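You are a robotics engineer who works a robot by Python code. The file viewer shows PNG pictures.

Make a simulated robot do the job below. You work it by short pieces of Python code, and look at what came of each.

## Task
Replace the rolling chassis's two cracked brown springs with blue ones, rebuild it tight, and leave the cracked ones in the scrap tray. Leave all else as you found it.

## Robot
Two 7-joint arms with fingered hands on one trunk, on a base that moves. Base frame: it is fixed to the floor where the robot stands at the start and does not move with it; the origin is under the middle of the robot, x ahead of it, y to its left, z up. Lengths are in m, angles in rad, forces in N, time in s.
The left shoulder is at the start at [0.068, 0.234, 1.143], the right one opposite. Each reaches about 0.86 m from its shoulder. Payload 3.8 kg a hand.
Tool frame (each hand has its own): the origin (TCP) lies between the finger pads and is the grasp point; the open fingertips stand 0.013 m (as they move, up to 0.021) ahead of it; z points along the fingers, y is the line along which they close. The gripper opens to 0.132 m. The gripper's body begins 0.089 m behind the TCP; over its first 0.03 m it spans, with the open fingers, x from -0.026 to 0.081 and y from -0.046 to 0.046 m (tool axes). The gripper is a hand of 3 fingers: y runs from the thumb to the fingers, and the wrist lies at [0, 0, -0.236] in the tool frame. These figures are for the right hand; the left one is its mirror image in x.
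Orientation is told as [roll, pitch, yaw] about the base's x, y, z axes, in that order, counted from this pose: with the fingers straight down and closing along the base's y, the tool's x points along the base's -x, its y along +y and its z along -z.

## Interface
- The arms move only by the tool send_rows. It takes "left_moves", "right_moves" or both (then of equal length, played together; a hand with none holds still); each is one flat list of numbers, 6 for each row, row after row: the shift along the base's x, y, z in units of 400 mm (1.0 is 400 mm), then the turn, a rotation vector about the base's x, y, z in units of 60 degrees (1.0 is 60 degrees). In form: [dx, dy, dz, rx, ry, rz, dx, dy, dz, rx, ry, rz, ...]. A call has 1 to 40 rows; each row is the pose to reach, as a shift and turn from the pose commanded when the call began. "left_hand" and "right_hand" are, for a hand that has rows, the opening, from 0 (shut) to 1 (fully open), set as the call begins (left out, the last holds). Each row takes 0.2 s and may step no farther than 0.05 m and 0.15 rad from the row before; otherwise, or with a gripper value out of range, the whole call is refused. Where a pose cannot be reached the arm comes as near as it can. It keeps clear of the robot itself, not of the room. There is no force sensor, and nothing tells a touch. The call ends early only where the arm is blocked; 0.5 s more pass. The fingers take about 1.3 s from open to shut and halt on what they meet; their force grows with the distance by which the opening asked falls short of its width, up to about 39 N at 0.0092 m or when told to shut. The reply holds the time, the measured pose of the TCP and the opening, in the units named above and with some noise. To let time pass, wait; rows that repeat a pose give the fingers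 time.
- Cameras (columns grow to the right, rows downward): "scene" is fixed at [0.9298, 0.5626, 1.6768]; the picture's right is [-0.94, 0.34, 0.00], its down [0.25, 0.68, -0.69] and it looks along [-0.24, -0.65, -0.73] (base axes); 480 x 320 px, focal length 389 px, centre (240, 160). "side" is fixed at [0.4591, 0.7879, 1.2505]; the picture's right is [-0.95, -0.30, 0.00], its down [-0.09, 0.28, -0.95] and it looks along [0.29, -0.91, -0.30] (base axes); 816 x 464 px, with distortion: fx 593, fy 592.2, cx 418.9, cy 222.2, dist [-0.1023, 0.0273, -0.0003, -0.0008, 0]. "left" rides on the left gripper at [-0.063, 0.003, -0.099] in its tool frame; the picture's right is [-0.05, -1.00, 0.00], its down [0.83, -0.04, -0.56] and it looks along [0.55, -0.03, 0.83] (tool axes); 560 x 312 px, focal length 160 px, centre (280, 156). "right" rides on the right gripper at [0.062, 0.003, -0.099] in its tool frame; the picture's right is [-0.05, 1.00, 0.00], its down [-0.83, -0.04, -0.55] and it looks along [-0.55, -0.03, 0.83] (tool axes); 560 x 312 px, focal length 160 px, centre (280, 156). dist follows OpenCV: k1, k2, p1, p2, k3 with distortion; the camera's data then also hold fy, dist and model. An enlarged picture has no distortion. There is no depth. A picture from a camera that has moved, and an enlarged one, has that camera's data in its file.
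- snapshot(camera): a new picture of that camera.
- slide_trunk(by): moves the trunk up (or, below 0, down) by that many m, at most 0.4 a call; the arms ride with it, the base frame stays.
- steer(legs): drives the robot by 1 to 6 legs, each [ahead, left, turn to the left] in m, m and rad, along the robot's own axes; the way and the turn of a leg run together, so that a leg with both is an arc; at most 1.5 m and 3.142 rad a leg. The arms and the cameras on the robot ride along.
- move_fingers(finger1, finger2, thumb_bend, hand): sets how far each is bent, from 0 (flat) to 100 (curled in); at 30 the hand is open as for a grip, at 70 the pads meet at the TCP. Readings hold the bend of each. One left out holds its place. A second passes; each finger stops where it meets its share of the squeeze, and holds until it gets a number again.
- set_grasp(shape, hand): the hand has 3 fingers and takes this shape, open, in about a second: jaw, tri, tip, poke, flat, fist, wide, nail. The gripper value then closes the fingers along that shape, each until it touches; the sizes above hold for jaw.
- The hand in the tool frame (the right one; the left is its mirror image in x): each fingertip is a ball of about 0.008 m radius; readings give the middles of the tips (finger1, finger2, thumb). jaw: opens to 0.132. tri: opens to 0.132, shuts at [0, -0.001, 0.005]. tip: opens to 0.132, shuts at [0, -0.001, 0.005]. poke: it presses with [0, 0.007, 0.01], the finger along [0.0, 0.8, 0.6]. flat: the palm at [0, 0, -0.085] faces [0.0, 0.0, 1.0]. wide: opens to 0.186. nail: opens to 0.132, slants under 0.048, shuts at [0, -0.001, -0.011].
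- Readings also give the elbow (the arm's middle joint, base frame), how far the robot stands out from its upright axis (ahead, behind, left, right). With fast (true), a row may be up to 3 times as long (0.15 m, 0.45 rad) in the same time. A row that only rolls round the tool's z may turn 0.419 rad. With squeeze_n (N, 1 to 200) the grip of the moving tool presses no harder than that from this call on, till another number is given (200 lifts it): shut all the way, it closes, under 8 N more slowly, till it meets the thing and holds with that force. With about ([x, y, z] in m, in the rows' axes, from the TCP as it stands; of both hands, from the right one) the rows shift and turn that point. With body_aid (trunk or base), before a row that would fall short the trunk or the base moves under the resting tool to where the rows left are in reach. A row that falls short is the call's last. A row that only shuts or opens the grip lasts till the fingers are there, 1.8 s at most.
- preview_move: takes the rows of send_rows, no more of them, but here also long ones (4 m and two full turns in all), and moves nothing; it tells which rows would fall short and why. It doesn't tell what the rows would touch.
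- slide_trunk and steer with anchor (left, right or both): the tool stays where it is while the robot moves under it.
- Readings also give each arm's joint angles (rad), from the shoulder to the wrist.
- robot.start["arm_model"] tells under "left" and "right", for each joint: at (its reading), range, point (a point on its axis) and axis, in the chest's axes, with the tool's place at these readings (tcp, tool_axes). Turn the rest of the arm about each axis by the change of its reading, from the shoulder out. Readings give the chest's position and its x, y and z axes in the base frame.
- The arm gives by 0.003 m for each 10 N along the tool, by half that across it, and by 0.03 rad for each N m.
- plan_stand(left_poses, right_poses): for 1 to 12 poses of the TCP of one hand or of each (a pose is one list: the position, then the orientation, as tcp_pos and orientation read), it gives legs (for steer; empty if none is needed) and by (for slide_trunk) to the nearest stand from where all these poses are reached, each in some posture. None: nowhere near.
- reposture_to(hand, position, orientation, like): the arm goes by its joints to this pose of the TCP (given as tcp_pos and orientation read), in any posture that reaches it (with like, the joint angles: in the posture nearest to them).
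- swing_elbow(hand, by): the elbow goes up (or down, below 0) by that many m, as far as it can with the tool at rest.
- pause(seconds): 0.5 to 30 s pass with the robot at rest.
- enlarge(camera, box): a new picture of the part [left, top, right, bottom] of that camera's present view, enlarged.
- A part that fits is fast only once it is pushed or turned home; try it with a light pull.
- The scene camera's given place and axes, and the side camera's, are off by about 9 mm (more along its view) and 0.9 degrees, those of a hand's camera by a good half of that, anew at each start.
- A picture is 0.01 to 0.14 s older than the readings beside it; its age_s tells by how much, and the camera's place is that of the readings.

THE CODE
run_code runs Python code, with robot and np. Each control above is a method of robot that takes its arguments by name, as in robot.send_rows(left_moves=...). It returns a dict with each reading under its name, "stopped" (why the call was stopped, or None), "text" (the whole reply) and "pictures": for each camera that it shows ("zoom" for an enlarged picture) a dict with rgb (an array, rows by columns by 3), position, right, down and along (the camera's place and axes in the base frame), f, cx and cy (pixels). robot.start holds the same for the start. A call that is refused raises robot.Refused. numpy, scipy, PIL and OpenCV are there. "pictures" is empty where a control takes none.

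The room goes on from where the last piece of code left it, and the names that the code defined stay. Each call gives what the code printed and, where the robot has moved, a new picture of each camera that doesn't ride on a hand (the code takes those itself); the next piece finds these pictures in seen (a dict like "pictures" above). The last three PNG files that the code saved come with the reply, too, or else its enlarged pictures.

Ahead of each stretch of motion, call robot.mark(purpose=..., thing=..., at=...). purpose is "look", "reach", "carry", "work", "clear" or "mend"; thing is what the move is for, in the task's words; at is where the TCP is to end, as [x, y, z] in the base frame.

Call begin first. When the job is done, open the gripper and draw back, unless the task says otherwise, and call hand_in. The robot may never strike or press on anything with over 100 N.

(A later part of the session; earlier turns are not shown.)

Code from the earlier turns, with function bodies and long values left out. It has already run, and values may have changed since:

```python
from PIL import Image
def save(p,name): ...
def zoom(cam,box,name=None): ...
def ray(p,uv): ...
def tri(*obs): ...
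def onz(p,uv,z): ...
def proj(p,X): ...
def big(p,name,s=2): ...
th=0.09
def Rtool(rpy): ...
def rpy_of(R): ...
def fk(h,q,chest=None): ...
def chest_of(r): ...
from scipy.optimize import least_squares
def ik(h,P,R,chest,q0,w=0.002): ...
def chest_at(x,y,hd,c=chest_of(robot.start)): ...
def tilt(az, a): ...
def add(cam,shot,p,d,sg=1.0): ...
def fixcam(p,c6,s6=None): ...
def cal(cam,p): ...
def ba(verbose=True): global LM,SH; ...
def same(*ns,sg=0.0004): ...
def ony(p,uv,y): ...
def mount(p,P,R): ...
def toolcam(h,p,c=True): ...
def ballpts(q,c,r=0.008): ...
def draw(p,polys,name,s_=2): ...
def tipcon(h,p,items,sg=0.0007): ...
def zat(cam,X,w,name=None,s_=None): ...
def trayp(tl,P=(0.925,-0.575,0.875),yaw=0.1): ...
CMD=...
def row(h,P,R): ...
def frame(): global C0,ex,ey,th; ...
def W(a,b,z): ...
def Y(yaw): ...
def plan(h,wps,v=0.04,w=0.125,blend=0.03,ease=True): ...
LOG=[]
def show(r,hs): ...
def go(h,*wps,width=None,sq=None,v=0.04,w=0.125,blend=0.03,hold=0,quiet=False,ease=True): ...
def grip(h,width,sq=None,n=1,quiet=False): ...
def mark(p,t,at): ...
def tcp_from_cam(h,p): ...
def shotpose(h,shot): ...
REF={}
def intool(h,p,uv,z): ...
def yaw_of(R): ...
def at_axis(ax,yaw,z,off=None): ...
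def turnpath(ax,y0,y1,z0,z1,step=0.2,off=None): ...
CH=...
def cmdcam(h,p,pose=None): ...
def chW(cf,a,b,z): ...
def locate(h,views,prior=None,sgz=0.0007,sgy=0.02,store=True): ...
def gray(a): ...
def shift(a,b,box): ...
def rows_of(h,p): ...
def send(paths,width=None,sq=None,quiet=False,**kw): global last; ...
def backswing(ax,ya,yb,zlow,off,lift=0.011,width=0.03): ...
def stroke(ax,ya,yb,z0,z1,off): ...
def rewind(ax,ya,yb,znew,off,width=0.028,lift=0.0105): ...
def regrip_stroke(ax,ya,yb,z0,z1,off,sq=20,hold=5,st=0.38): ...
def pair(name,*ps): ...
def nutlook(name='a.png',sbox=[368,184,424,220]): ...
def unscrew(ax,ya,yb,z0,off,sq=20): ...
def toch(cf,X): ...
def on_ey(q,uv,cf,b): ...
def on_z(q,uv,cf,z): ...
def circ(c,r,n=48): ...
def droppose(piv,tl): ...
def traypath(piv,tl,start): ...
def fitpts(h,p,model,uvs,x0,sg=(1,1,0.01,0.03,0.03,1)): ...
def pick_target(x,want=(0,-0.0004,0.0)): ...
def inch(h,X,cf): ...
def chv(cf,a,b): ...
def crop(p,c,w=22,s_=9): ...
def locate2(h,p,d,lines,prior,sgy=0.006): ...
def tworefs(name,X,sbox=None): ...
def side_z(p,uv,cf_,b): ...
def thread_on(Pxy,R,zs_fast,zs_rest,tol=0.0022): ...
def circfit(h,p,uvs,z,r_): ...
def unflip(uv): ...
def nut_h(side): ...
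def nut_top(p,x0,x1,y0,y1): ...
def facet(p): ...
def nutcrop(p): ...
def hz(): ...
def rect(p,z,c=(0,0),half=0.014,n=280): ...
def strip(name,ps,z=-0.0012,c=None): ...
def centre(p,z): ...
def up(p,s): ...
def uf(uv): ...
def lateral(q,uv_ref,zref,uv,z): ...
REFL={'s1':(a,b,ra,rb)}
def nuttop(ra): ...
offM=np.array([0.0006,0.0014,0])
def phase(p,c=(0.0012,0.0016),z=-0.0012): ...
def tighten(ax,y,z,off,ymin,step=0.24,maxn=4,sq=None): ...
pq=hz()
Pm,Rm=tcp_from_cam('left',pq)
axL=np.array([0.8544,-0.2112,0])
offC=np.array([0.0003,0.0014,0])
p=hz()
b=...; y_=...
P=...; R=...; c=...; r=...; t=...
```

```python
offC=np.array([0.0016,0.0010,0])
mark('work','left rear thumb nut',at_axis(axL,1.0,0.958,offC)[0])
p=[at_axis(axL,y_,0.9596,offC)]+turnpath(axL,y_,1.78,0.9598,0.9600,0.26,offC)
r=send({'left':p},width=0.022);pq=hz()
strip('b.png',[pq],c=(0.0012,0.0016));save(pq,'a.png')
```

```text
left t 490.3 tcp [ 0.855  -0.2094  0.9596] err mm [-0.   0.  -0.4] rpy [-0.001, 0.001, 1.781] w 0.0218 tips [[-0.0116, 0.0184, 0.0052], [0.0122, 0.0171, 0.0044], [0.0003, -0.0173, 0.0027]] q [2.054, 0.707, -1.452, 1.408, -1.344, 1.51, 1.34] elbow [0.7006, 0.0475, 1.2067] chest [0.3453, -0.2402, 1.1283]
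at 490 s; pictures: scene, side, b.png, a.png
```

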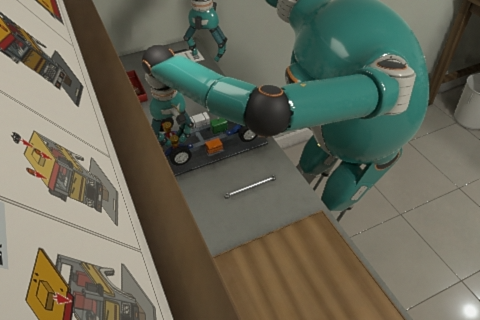

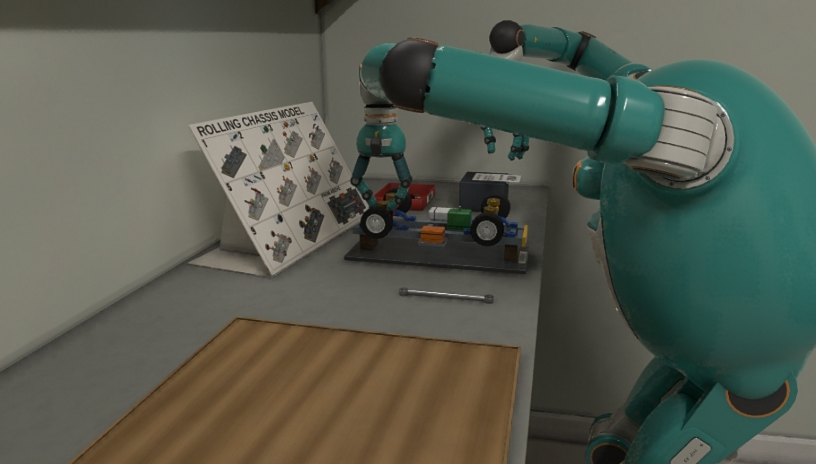

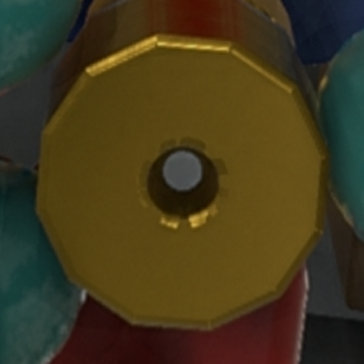

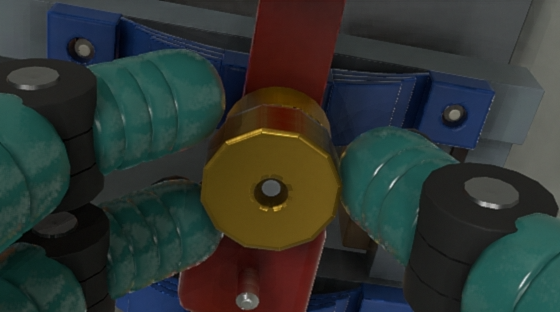

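```python
offC=np.array([0.0013,0.0012,0])
r=send({'left':[at_axis(axL,1.78,0.9598,offC)]*2},width=0.0,sq=200)
y_,ps=tighten(axL,1.78,0.9582,offC,0.7,step=0.2,maxn=2)
strip('b.png',ps[-3:],c=(0.0016,0.0016));a,b=nutlook('a.png')
```

```text
left t 491.2 tcp [ 0.8552 -0.2075  0.9581] err mm [-0.1  2.2 -1.7] rpy [0.0, -0.004, 1.782] w 0.0168 tips [[-0.0126, 0.01, 0.0038], [0.0121, 0.0159, 0.0042], [0.0001, -0.0149, 0.0034]] q [2.051, 0.709, -1.454, 1.408, -1.346, 1.51, 1.337] elbow [0.7012, 0.045, 1.2075] chest [0.3455, -0.2398, 1.1282]
yaw 1.58 lag 0.011 slip deg 8.5 (-13.4, 0.05, 0.07) [[0.0086, 0.002], [0.0159, 0.0042], [-0.0141, 0.0016]] [ 0.   2.4 -0.6]
stopped following
cam z err -1.3 w 0.0168 [[-0.0123, 0.0086, 0.002], [0.0121, 0.0159, 0.0042], [-0.0003, -0.0141, 0.0016]] t 492.3
at 492 s; pictures: scene, side, b.png, a.png
```

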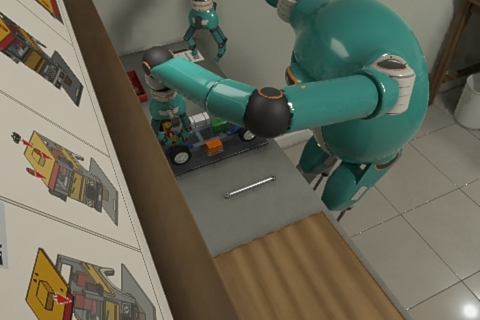

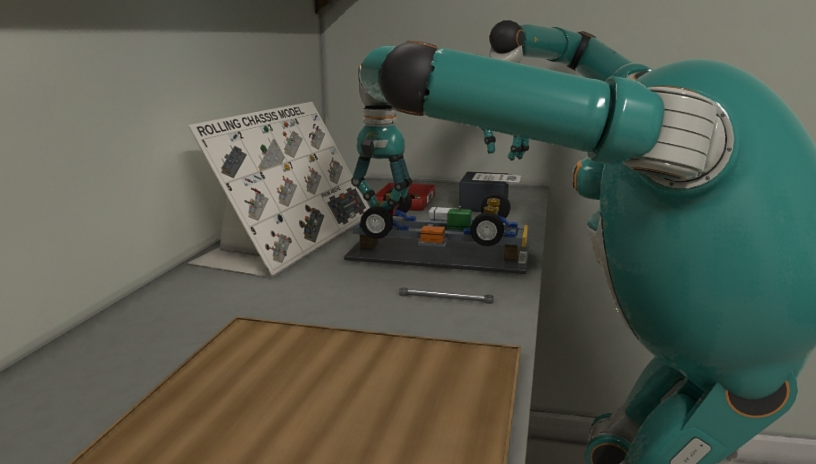

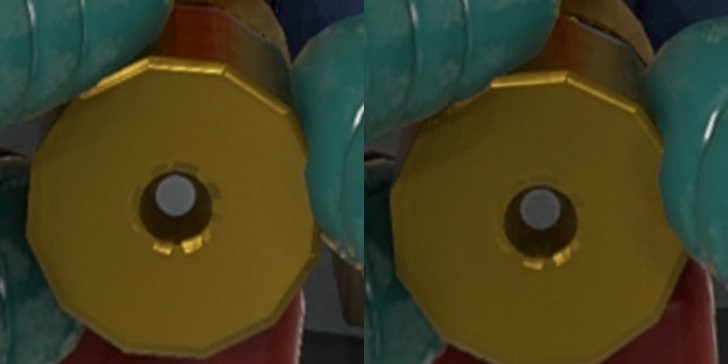

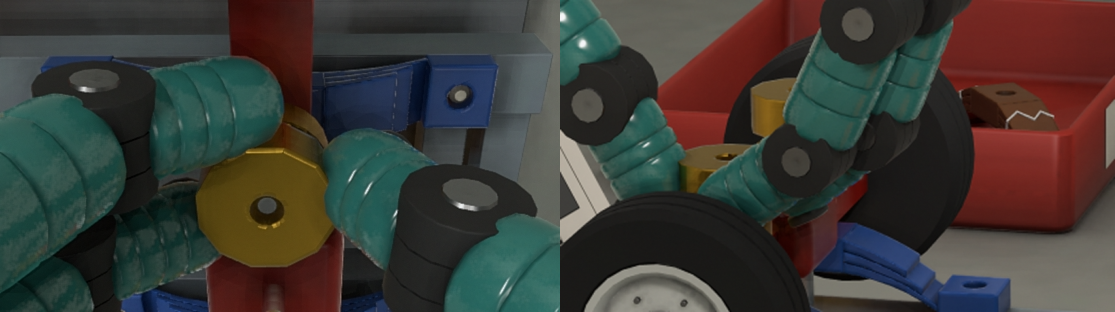

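```python
mark('clear','left rear thumb nut',axL+[0,0,1.01])
r=send({'left':[at_axis(axL,y_,0.9592,offM)]*2+[at_axis(axL,y_,0.9600,offM),at_axis(axL,y_,0.966,offM),at_axis(axL,y_,0.985,offM),at_axis(axL,y_-0.08,1.005,offM),(axL+[-0.01,0.012,1.02],Y(y_-0.2))]},width=0.026)
pl=robot.snapshot(camera='left')['pictures']['left'];big(pl,'b.png');poseL=[CMD['left'][0].copy(),CMD['left'][1].copy()]
Ps=REF['shaft_park'].copy();Ps[2]=0.90
mark('reach','drive shaft',Ps)
r=robot.set_grasp(shape='nail',hand='left');print(r['left_fingertips'],r['left_gripper_width'])
r=go('left',(np.array([0.73,-0.09,1.01]),Y(0.5)),(Ps+[0,0,0.03],Y(th)),(Ps,Y(th)),width=0.02,blend=0.04)
p=robot.snapshot(camera='left')['pictures']['left'];big(p,'a.png')
zat('side',Ps-[0,0,0.02],130,'c.png')
```

```text
left t 494.1 tcp [ 0.8462 -0.1973  1.0199] err mm [ 1.8  1.9 -0.1] rpy [-0.006, 0.0, 1.379] w 0.0262 tips [[-0.0119, 0.0214, 0.005], [0.0119, 0.0199, 0.0054], [-0.001, -0.0214, 0.0038]] q [2.112, 0.77, -1.374, 1.443, -1.3, 1.62, 0.948] elbow [0.6937, 0.0607, 1.2311] chest [0.3452, -0.24, 1.1282]
[[-0.0117, 0.0731, 0.0057], [0.0118, 0.0734, 0.0054], [-0.0006, -0.0728, 0.005]] 0.1319
left t 498.0 tcp [ 0.6946 -0.068   0.8999] err mm [ 0.1 -2.4 -0.1] rpy [0.003, 0.002, 0.088] w 0.0195 tips [[-0.0116, 0.018, -0.0109], [0.0125, 0.0166, -0.0112], [0.0, -0.0185, -0.012]] q [1.759, 1.264, -1.339, 2.285, -1.515, 1.433, -0.068] elbow [0.6167, 0.2224, 1.1788] chest [0.3451, -0.2401, 1.1286]
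at 498 s; pictures: scene, side, b.png, a.png, c.png
```

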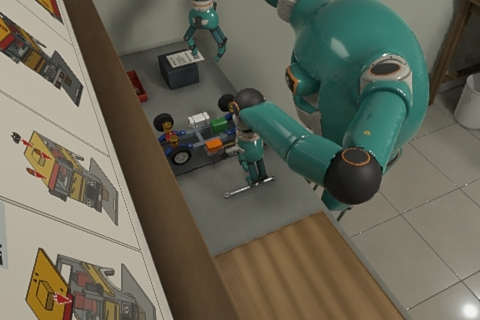

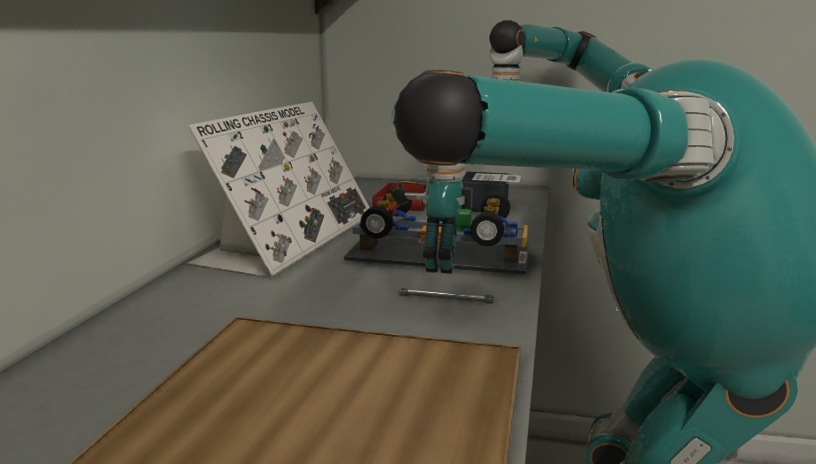

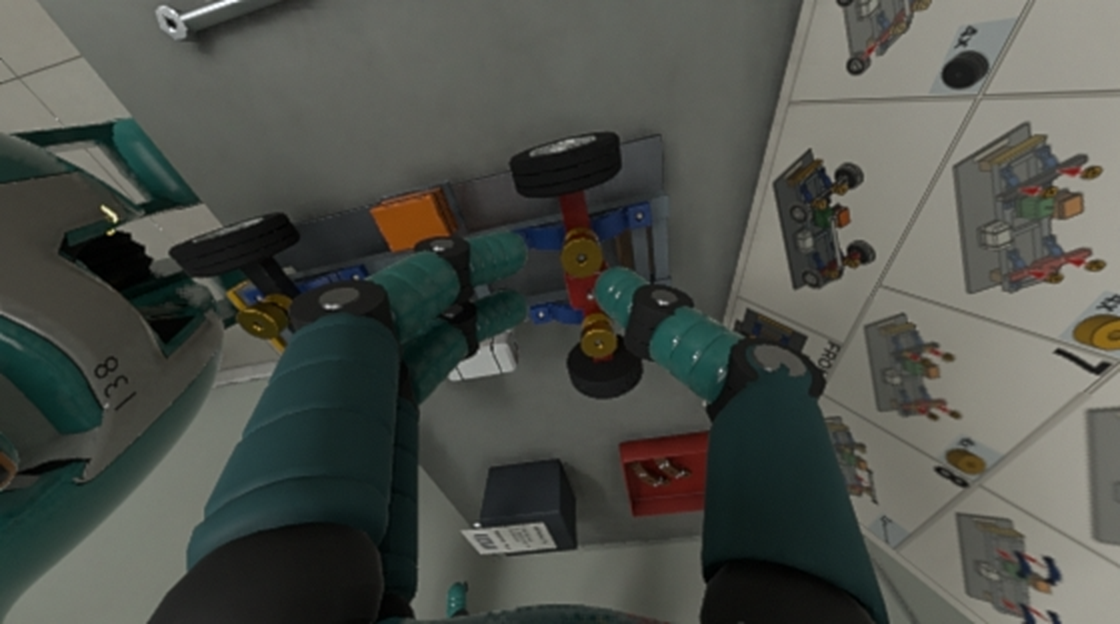

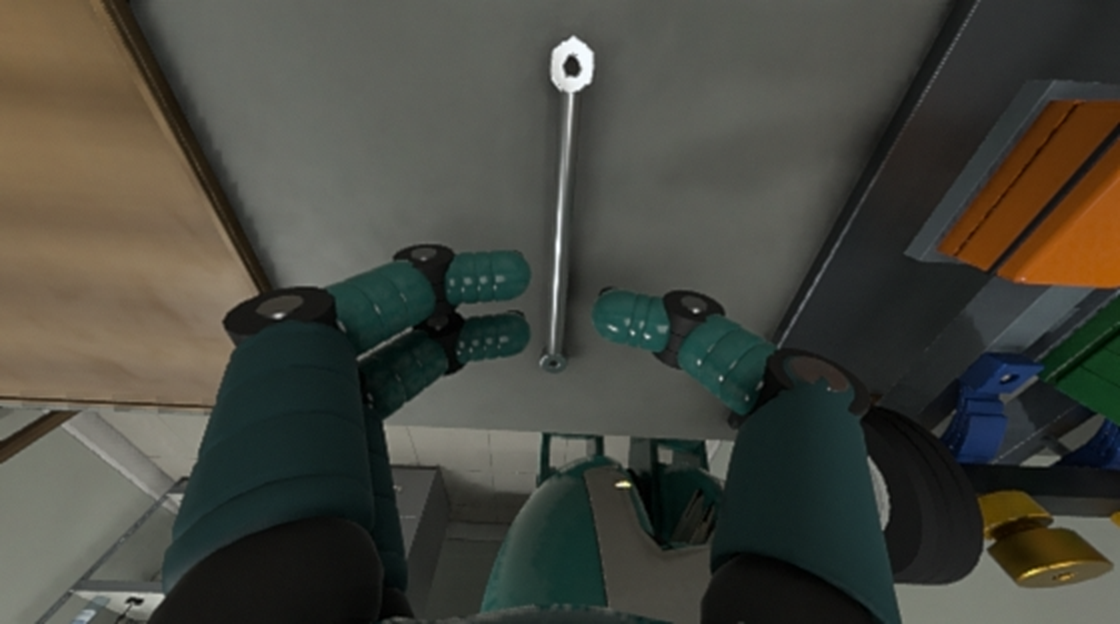

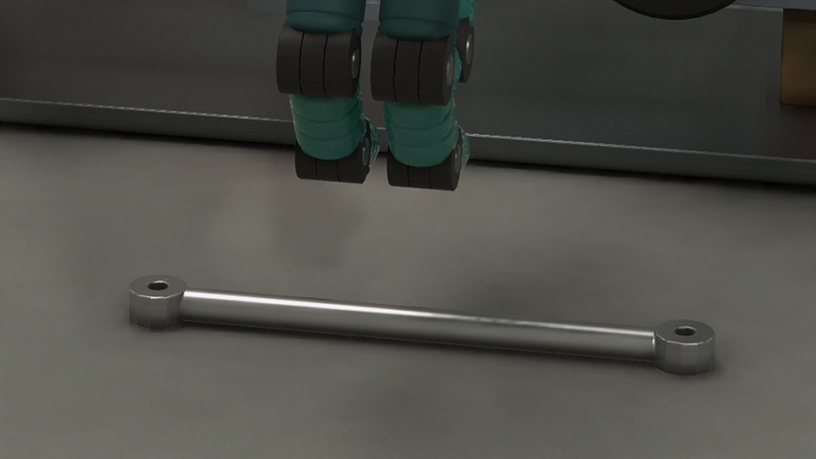

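```python
e1=zoom('left',[256,16,316,50]);e2=zoom('left',[246,164,306,198]);e3=zoom('left',[220,115,340,183])
pair('a.png',e1,e2);big(e3,'b.png')
```

```text
at 498 s; pictures: a.png, b.png
```

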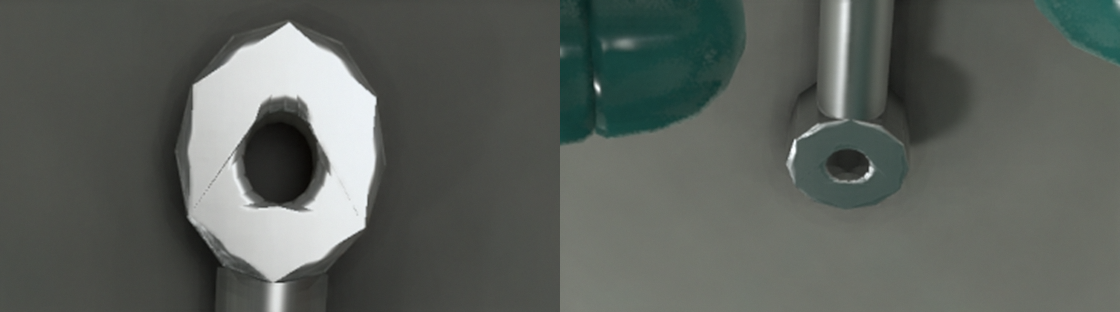

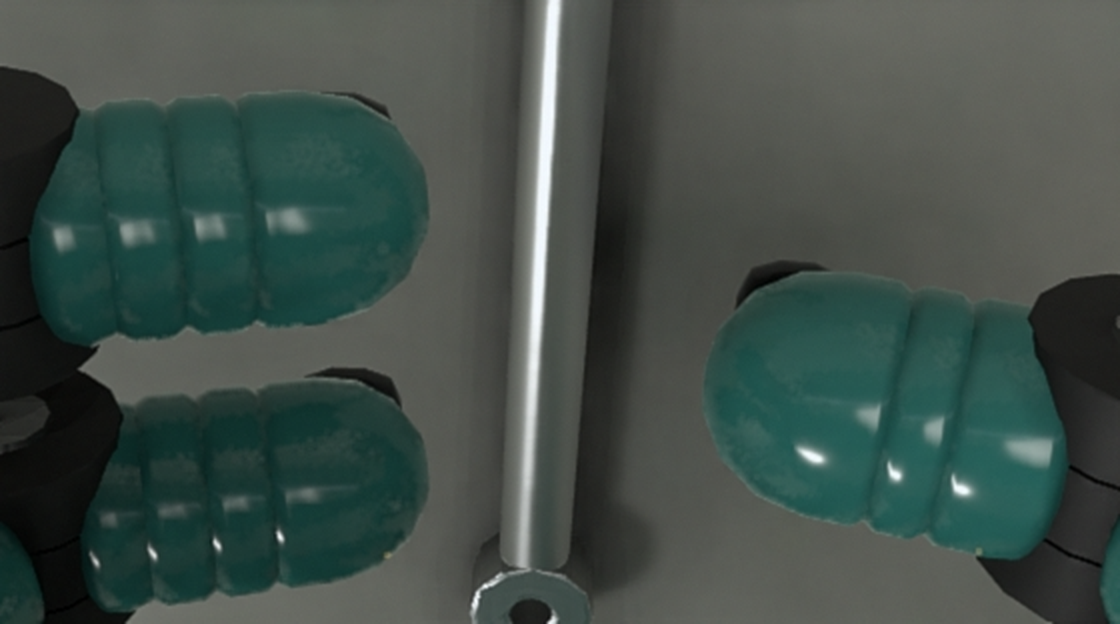

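```python
A=intool('left',e1,(280,159),0.042);B=intool('left',e2,(288,165),0.042);print(A,B,np.linalg.norm(A-B))
print('eye dia',np.linalg.norm(intool('left',e1,(175,151),0.042)-intool('left',e1,(386,160),0.042)))
P,R=CMD['left'];Aw=P+R@A;Bw=P+R@B;d=Aw-Bw;ys=np.arctan2(d[1],d[0]);Cs=(Aw+Bw)/2;print(Cs,ys)
Cs[2]=0;Rs=Y(ys);Cg=Cs-Rs@np.array([0,-0.0005,0])
mark('reach','drive shaft',Cg+[0,0,0.850])
r=send({'left':[(Cg+[0,0,z],Rs) for z in (0.888,0.872,0.860,0.854,0.852)]})
e3=zoom('left',[220,115,340,183]);s=zat('side',Cg+[0,0,0.858],60);pair('a.png',e3,s)
print(tcp_from_cam('left',e3)[0])
```

```text
[-0.0673  0.0002  0.042 ] [ 0.0745 -0.0007  0.042 ] 0.14178074360151505
eye dia 0.01619644336114872
[ 0.691  -0.0661  0.858 ] 0.09174798092079892
left t 499.2 tcp [ 0.6923 -0.0671  0.8529] err mm [ 1.4 -1.5  0.9] rpy [0.001, 0.002, 0.088] w 0.0195 tips [[-0.0116, 0.018, -0.0109], [0.0119, 0.0185, -0.0105], [0.0, -0.0185, -0.012]] q [1.663, 1.227, -1.389, 2.283, -1.651, 1.377, -0.044] elbow [0.6215, 0.2183, 1.1496] chest [0.3452, -0.2401, 1.1286]
[ 0.6914 -0.0666  0.8529]
at 499 s; pictures: scene, side, a.png
```

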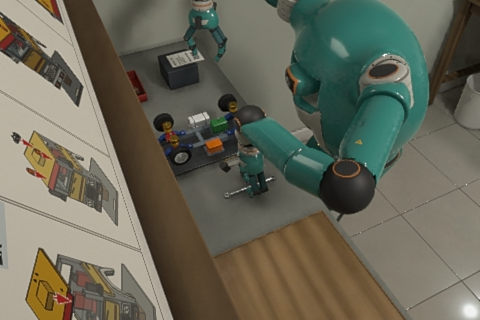

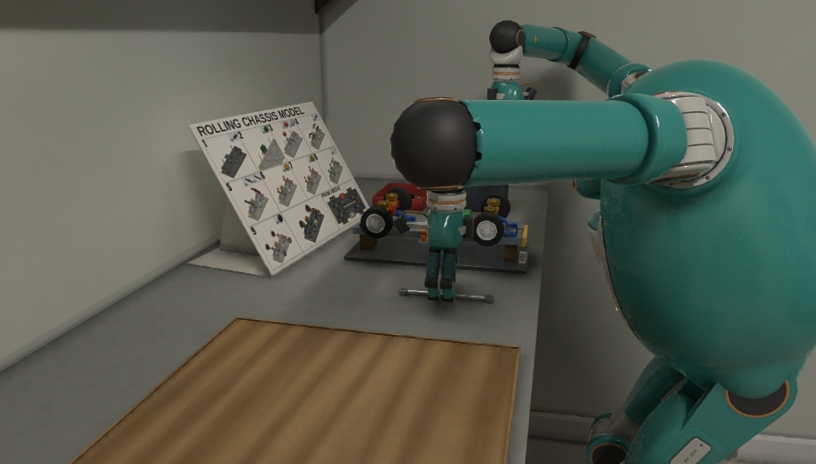

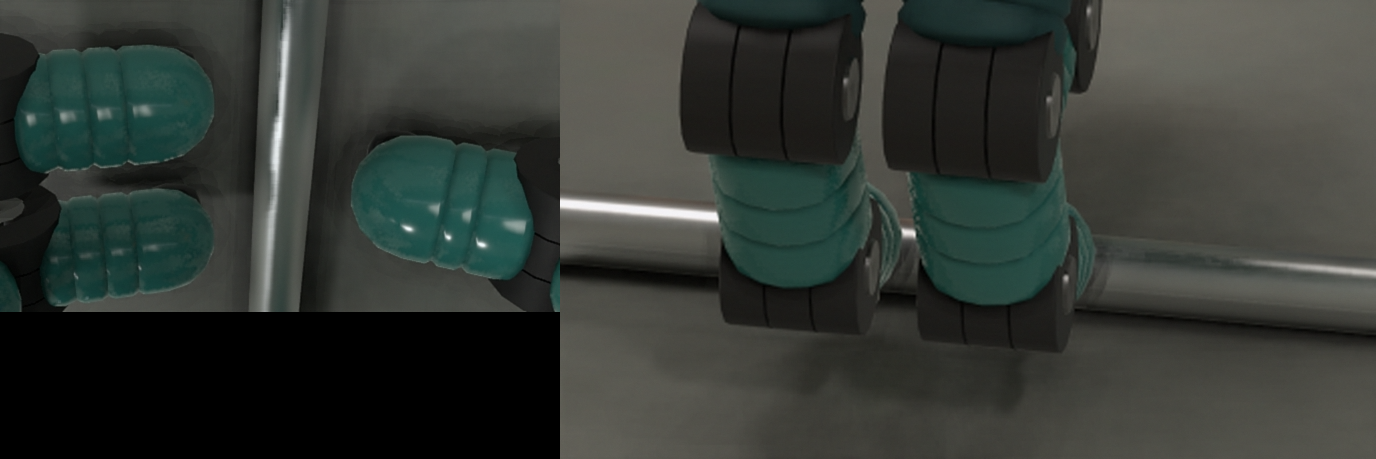

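```python
s0=s
r=send({'left':[(Cg+[0,0,z],Rs) for z in (0.850,0.848)]})
e3=zoom('left',[220,115,340,183]);s=zat('side',Cg+[0,0,0.858],60);pair('a.png',e3,s)
print(tcp_from_cam('left',e3)[0], shift(s0['rgb'],s['rgb'],(140,20,500,190)), 816/60*593/np.linalg.norm(Cg+[0,0,0.87]-s['position'])/1000)
```

```text
left t 499.9 tcp [ 0.6911 -0.0658  0.8478] err mm [ 0.2 -0.2 -0.2] rpy [0.003, 0.001, 0.089] w 0.0195 tips [[-0.0116, 0.018, -0.0109], [0.0119, 0.0185, -0.0105], [0.0, -0.0185, -0.012]] q [1.667, 1.222, -1.414, 2.278, -1.663, 1.36, -0.042] elbow [0.6242, 0.2183, 1.15] chest [0.3434, -0.2401, 1.1292]
[ 0.6906 -0.0666  0.847 ] [-3.8982 37.9806] 8.376108471668957
at 500 s; pictures: scene, side, a.png
```

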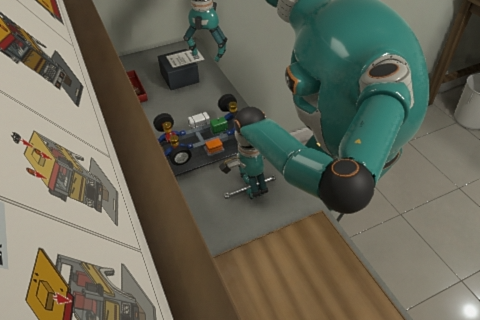

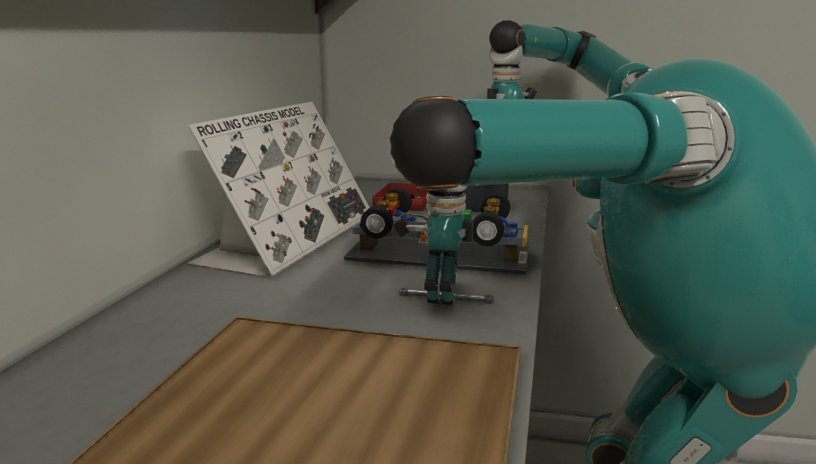

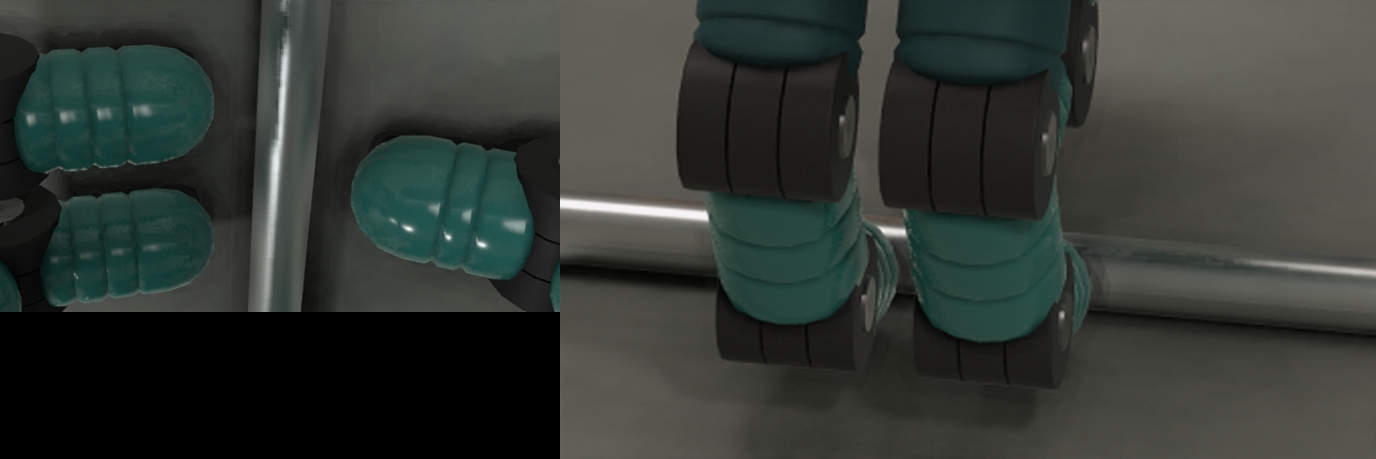

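```python
def eyezoom(z=-0.008,name='a.png',xa=-0.07,xb=0.07):
    p=robot.snapshot(camera='left')['pictures']['left'];tq=toolcam('left',p);out=[]
    for x,w in ((xa,90),(xb,48)):
        u,v=proj(tq,np.array([x,0,z]));hh=w*312/560;l=int(round(u-w/2));t=int(round(max(v-hh/2,0)))
        out.append(zoom('left',[l,t,l+w,int(round(t+hh))]))
    pair(name,*out);return out
e1,e2=eyezoom(-0.009)
```

```text
at 500 s; pictures: a.png
```

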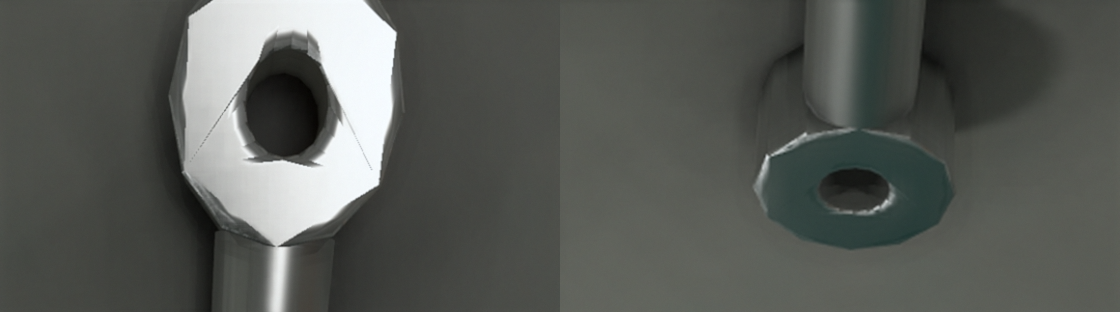

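```python
for z in (-0.012,-0.010,-0.008):
    A=intool('left',e1,(286.5,100.5),z);B=intool('left',e2,(294.5,190),z)
    print(z,A,B,np.linalg.norm(A-B).round(4),'dia',np.linalg.norm(intool('left',e1,(168,95),z)-intool('left',e1,(405,106),z)).round(4),np.linalg.norm(intool('left',e2,(193,187),z)-intool('left',e2,(396,193),z)).round(4))
```

```text
-0.012 [-0.0697 -0.0002 -0.012 ] [ 0.0695 -0.0009 -0.012 ] 0.1392 dia 0.0159 0.0158
-0.01 [-0.07   -0.0003 -0.01  ] [ 0.0724 -0.001  -0.01  ] 0.1424 dia 0.0163 0.0162
-0.008 [-0.0702 -0.0004 -0.008 ] [ 0.0753 -0.0011 -0.008 ] 0.1455 dia 0.0166 0.0165
at 500 s; pictures: none, as the robot has not moved
```

```python
r=grip('left',0.0,sq=5,n=1)
mark('carry','drive shaft',[0.787,-0.247,0.945])
r=send({'left':[(Cg+[0,0,z],Rs) for z in (0.853,0.861,0.869,0.877)]})
e1,e2=eyezoom(-0.011);e3=zoom('left',[220,115,340,183]);s=zat('side',Cg+[0,0,0.88],130);pair('b.png',e3,s)
```

```text
left t 501.4 tcp [ 0.691  -0.0659  0.8483] err mm [ 0.1 -0.3  0.3] rpy [0.001, 0.001, 0.089] w 0.0035 tips [[-0.012, 0.0091, -0.0112], [0.0118, 0.0083, -0.0103], [-0.0001, -0.0119, -0.0123]] q [1.667, 1.222, -1.412, 2.278, -1.662, 1.361, -0.042] elbow [0.6242, 0.2183, 1.15] chest [0.3433, -0.2401, 1.1292]
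left t 502.6 tcp [ 0.691  -0.0646  0.877 ] err mm [0.1 1.  0. ] rpy [0.003, 0.001, 0.089] w 0.0027 tips [[-0.0117, 0.008, -0.0105], [0.0118, 0.0083, -0.0103], [-0.0001, -0.0119, -0.0123]] q [1.714, 1.255, -1.368, 2.297, -1.581, 1.4, -0.052] elbow [0.6238, 0.2223, 1.1639] chest [0.3433, -0.2401, 1.1292]
at 503 s; pictures: scene, side, a.png, b.png
```

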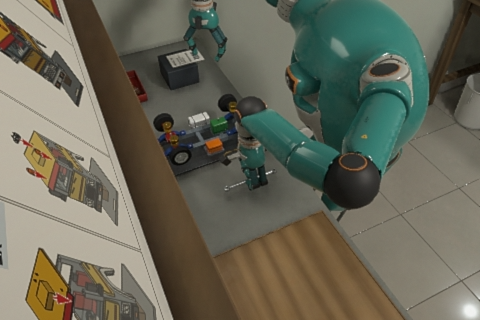

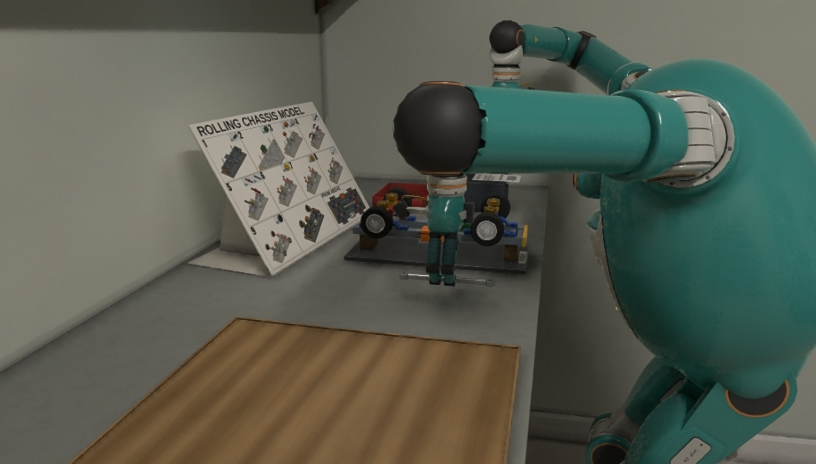

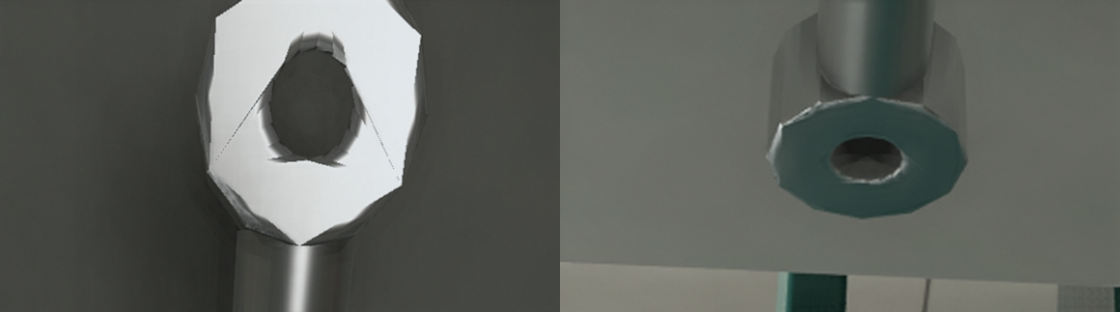

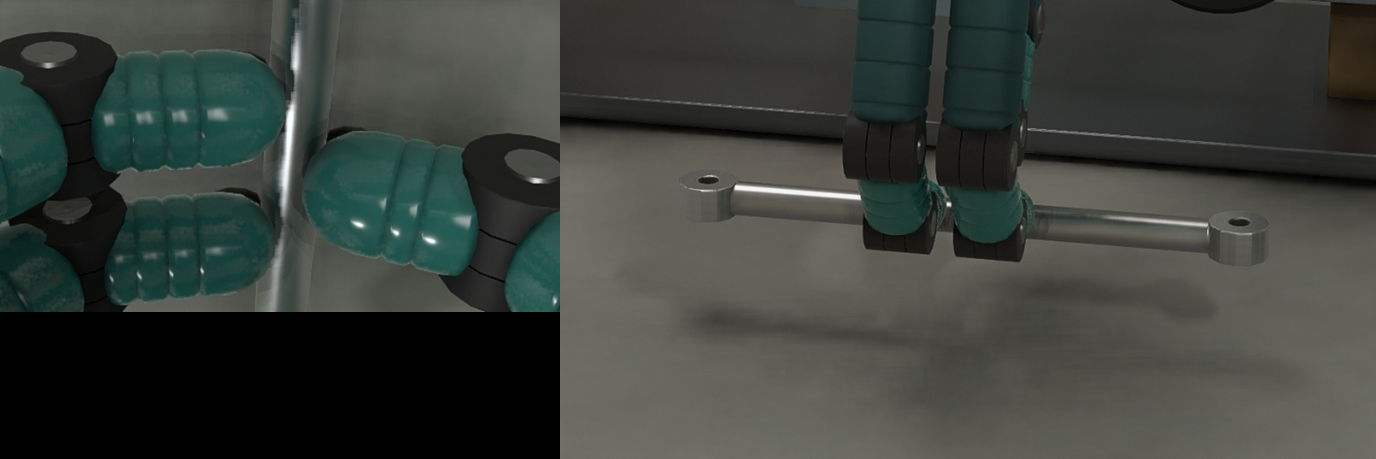

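```python
A=intool('left',e1,(311.5,99.5),-0.0113);B=intool('left',e2,(307,159),-0.0113);print(A,B,np.linalg.norm(A-B))
cf=np.array([0.8566,-0.2408,0.082,0.0005])
def shaftpose(cf,A,B,z):
    d=(A-B);dy=np.arctan2(d[1],-d[0])   # eye line's yaw in the world at hand yaw 0
    R=Y(cf[2]-dy);C=chW(cf,-0.07,0,0.95);m=(A+B)/2;P=C-R@m;P[2]=z;return P,R
P1,R1=shaftpose(cf,A,B,0.962);print(P1,yaw_of(R1),P1+R1@A,P1+R1@B,chW(cf,0,0,0.953),chW(cf,-0.14,0,0.953))
mark('carry','drive shaft',[P1[0],P1[1],0.942])
r=go('left',(np.array([0.70,-0.075,0.995]),R1),(np.array([P1[0],P1[1],0.995]),R1),(P1,R1),blend=0.03,v=0.035,quiet=True)
r=send({'left':[(P1-[0,0,0.002],R1),(P1-[0,0,0.003],R1)]})
e1,e2=eyezoom(-0.008);pl=robot.snapshot(camera='left')['pictures']['left'];big(pl,'b.png');s=zat('side',chW(cf,-0.07,0,0.955),110,'c.png')
```

```text
[-0.0699 -0.0019 -0.0113] [ 0.0694 -0.0019 -0.0113] 0.13938932038757393
[ 0.7864 -0.2447  0.962 ] 0.08227755784443164 [ 0.8563 -0.2408  0.9733] [ 0.7174 -0.2522  0.9733] [ 0.8566 -0.2408  0.9535] [ 0.7171 -0.2523  0.9535]
left t 505.7 tcp [ 0.7882 -0.2434  0.9595] err mm [1.8 1.3 0.5] rpy [0.003, -0.004, 0.082] w 0.0027 tips [[-0.0117, 0.008, -0.0105], [0.0118, 0.0083, -0.0103], [-0.0001, -0.0119, -0.0123]] q [2.005, 0.684, -1.335, 1.639, -1.407, 1.559, -0.099] elbow [0.7038, 0.0429, 1.196] chest [0.3424, -0.2403, 1.1282]
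at 506 s; pictures: scene, side, a.png, b.png, c.png
```

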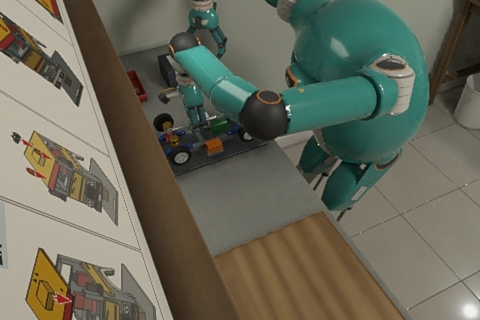

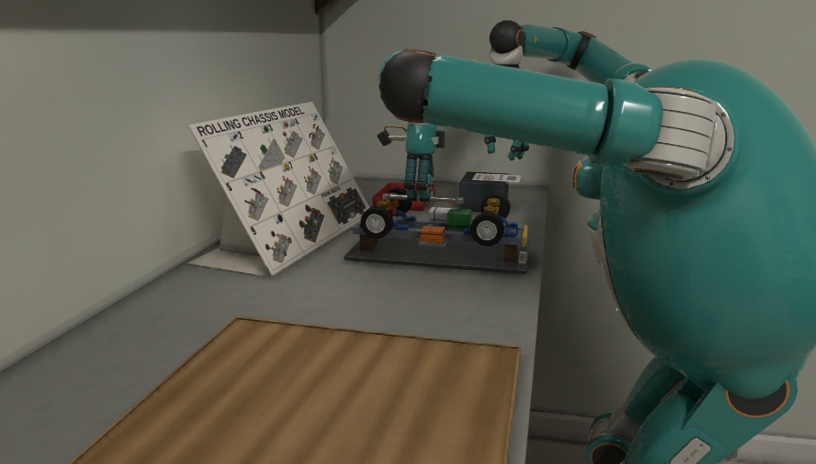

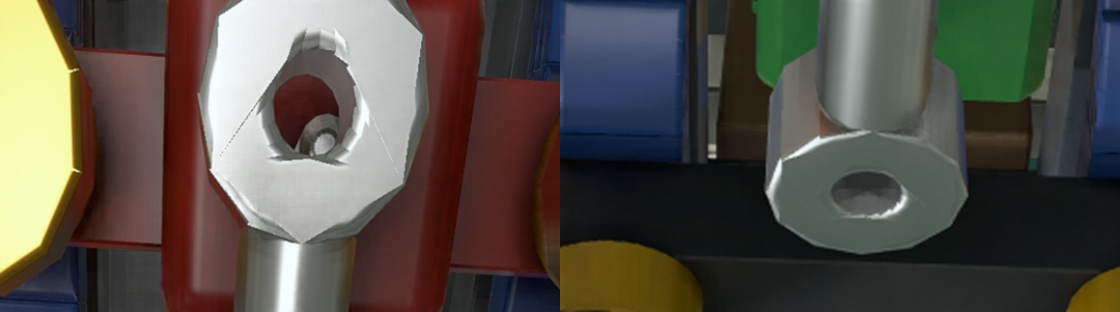

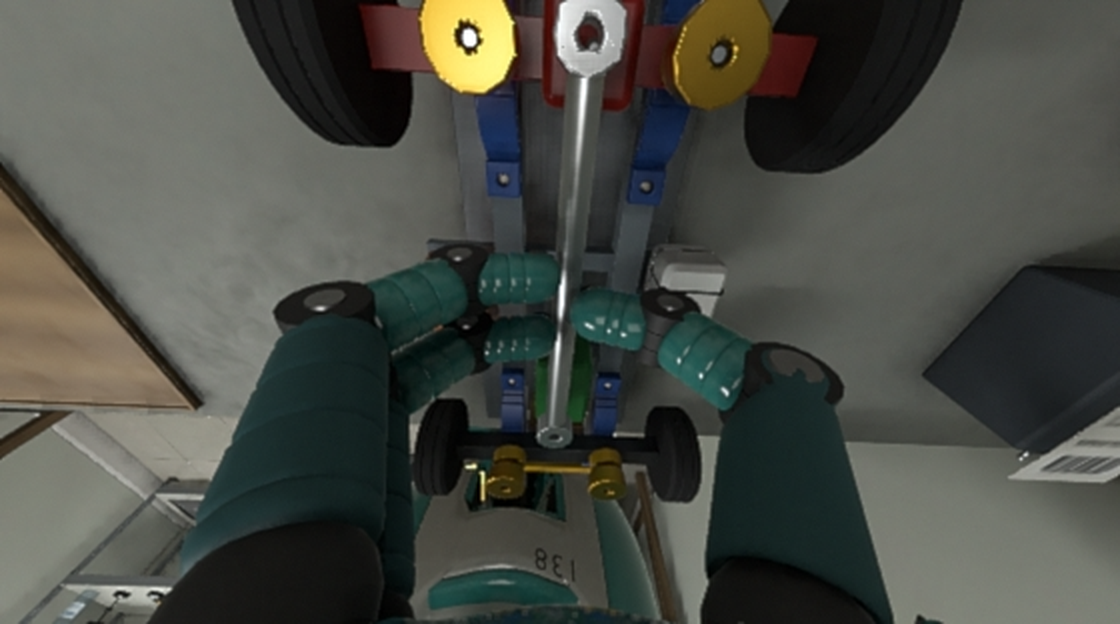

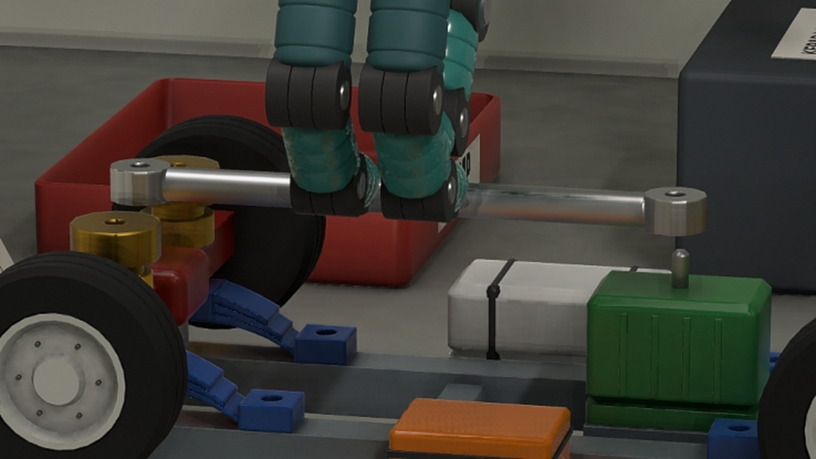

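```python
print('rear pin',intool('left',e1,(324,143),0.0055),'eye',intool('left',e1,(313,99.5),-0.0113),'front eye',intool('left',e2,(307,193),-0.0113))
f1=zoom('left',[225,180,335,255]);big(f1,'a.png')
f2=zoom('left',[205,0,395,110]);big(f2,'b.png')
print(f1['rgb'].shape,f2['rgb'].shape)
```

```text
rear pin [-0.0695 -0.0042  0.0055] eye [-0.0699 -0.002  -0.0113] front eye [ 0.0694 -0.0019 -0.0113]
(312, 560, 3) (312, 560, 3)
at 506 s; pictures: a.png, b.png
```

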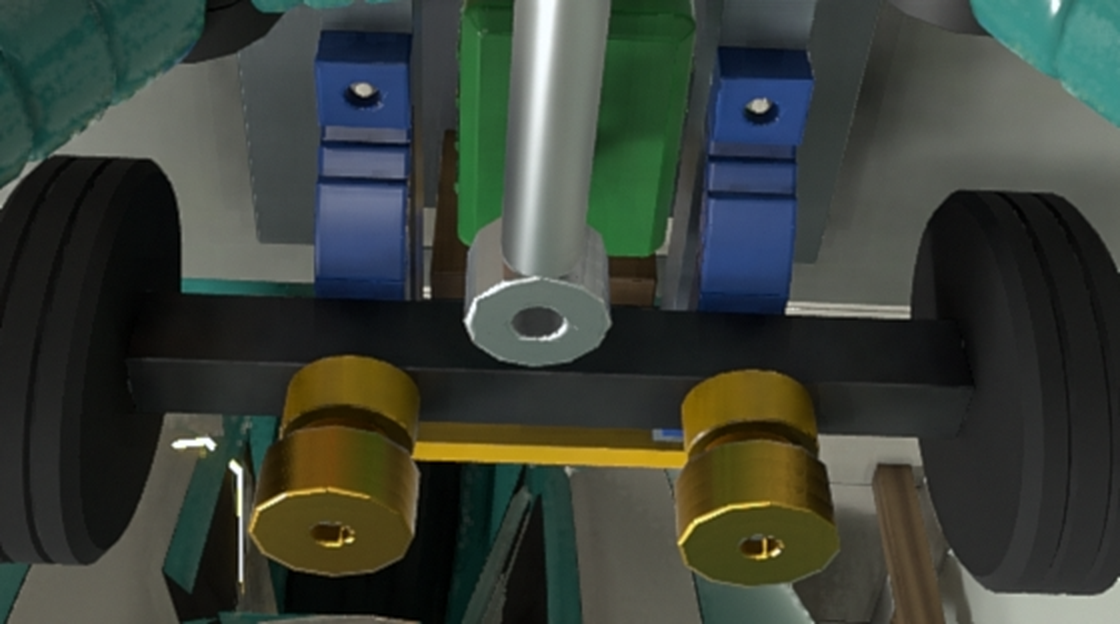

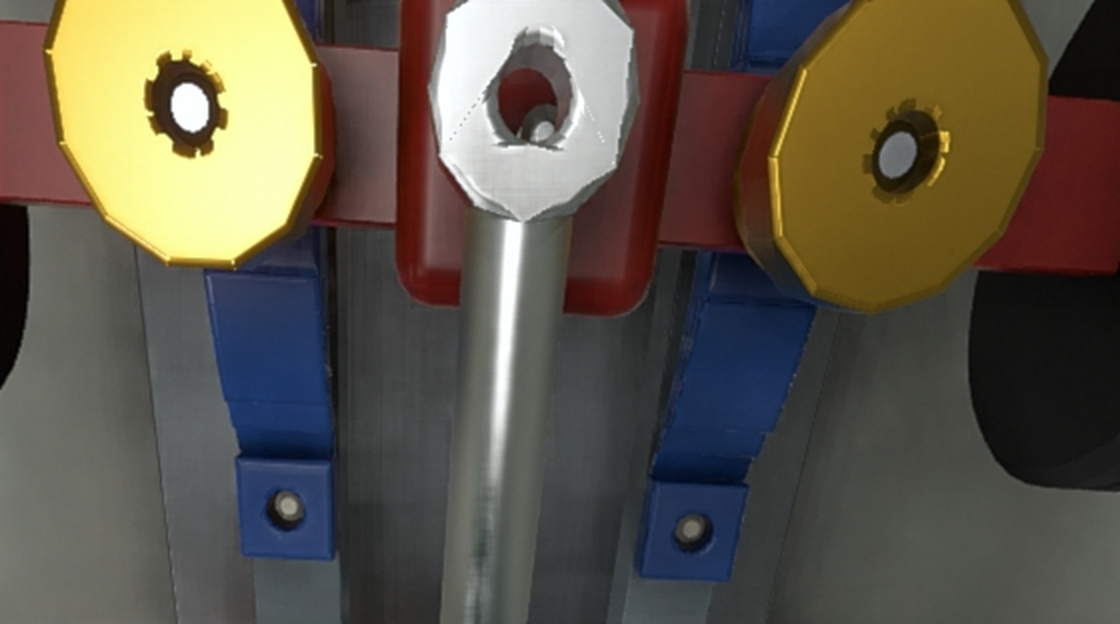

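```python
h2=lambda u,v:(u/2-0.25,v/2-0.25)
obs=[(f1,'capFL',h2(333,532)),(f1,'capFR',h2(759,545)),(f1,'FLb',h2(363,92)),(f1,'FRb',h2(761,107)),
     (f2,'tipL',h2(190,106)),(f2,'tipR',h2(896,155)),(f2,'pRLb',h2(287,506)),(f2,'pRRb',h2(691,528))]
P,R=CMD['left']
def f(x): return np.concatenate([proj(cmdcam('left',p),chW(x,*CH[n]))-uv for p,n,uv in obs]+[[(x[3]-0.0005)/0.002]])
so=least_squares(f,cf,x_scale=0.001);print(so.x,so.fun.round(1));cf2=so.x
for ex in (0,-0.14): print(ex,R.T@(chW(cf2,ex,0,0.953)-P))
for p,n,uv in obs: print(n,intool('left',p,uv,P[2]-CH[n][2]-0.0005))
s2=zat('side',chW(cf,-0.14,0,0.958),40,'a.png');ra=zat('right',chW(cf,-0.07,0,0.958),200);Image.fromarray(up(ra,2)[::-1,::-1]).save('b.png')
```

```text
[ 0.8554 -0.243   0.0931  0.0006] [-0.6 -0.7  0.5 -0.8  0.   0.4 -0.4  0.6 -0.8  0.7  0.9 -0.3  0.6 -0.1 -0.2 -0.   0. ]
0 [-0.0688 -0.004   0.0054]
-0.14 [ 0.0711 -0.0055  0.0054]
capFL [ 0.132   0.0237 -0.0023]
capFR [ 0.1314 -0.0361 -0.0023]
FLb [0.0914 0.0243 0.042 ]
FRb [ 0.0906 -0.0359  0.042 ]
tipL [-0.0686  0.0258 -0.0008]
tipR [-0.0691 -0.0339 -0.0008]
pRLb [-0.0285  0.0257  0.043 ]
pRRb [-0.0291 -0.0345  0.043 ]
at 506 s; pictures: a.png, b.png
```

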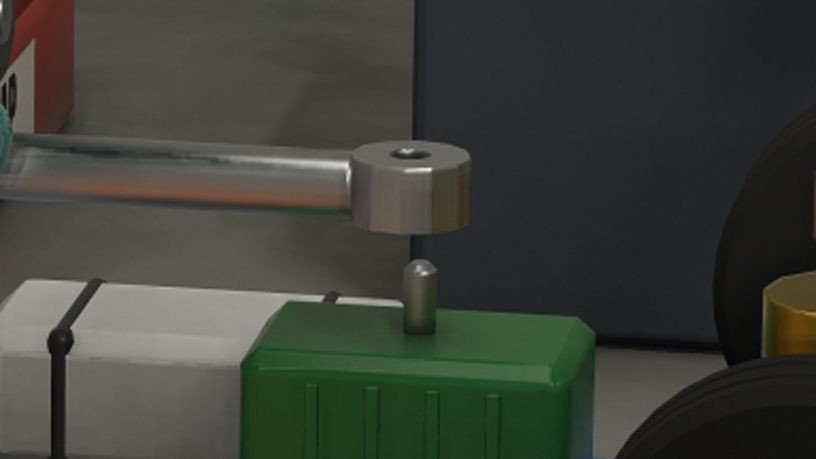

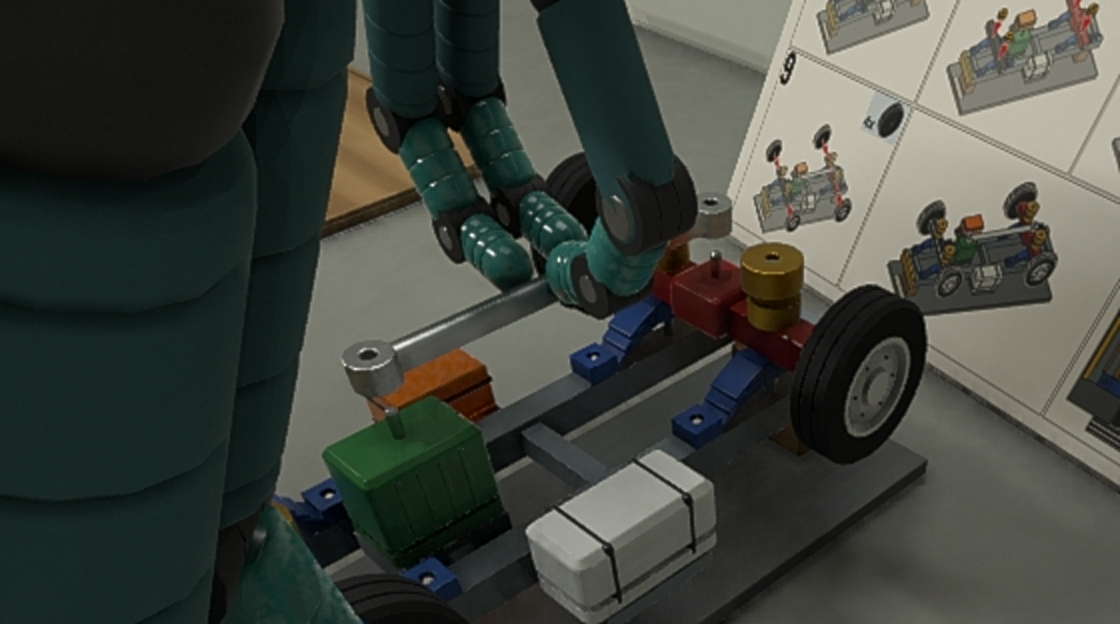

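```python
P2=P+R@np.array([0.00045,-0.0029,0]);R2=Y(yaw_of(R)+0.010);P2[2]=0
r=send({'left':[(P2+[0,0,z],R2) for z in (0.957,0.955,0.9535)]})
e1,e2=eyezoom(-0.008);f1=zoom('left',[225,180,335,255]);big(f1,'b.png');s2=zat('side',chW(cf,-0.14,0,0.958),40);ra=zat('right',chW(cf,-0.14,0,0.958),60);ra_=dict(ra);ra_['rgb']=ra['rgb'][::-1,::-1];pair('c.png',s2,ra_)
```

```text
left t 506.6 tcp [ 0.7865 -0.2462  0.9539] err mm [0.3 1.4 0.4] rpy [0.001, -0.002, 0.091] w 0.0027 tips [[-0.0117, 0.008, -0.0105], [0.0118, 0.0083, -0.0103], [-0.0001, -0.0119, -0.0123]] q [2.0, 0.674, -1.34, 1.639, -1.415, 1.55, -0.084] elbow [0.7063, 0.0407, 1.1917] chest [0.3424, -0.2403, 1.1282]
at 507 s; pictures: scene, side, a.png, b.png, c.png
```

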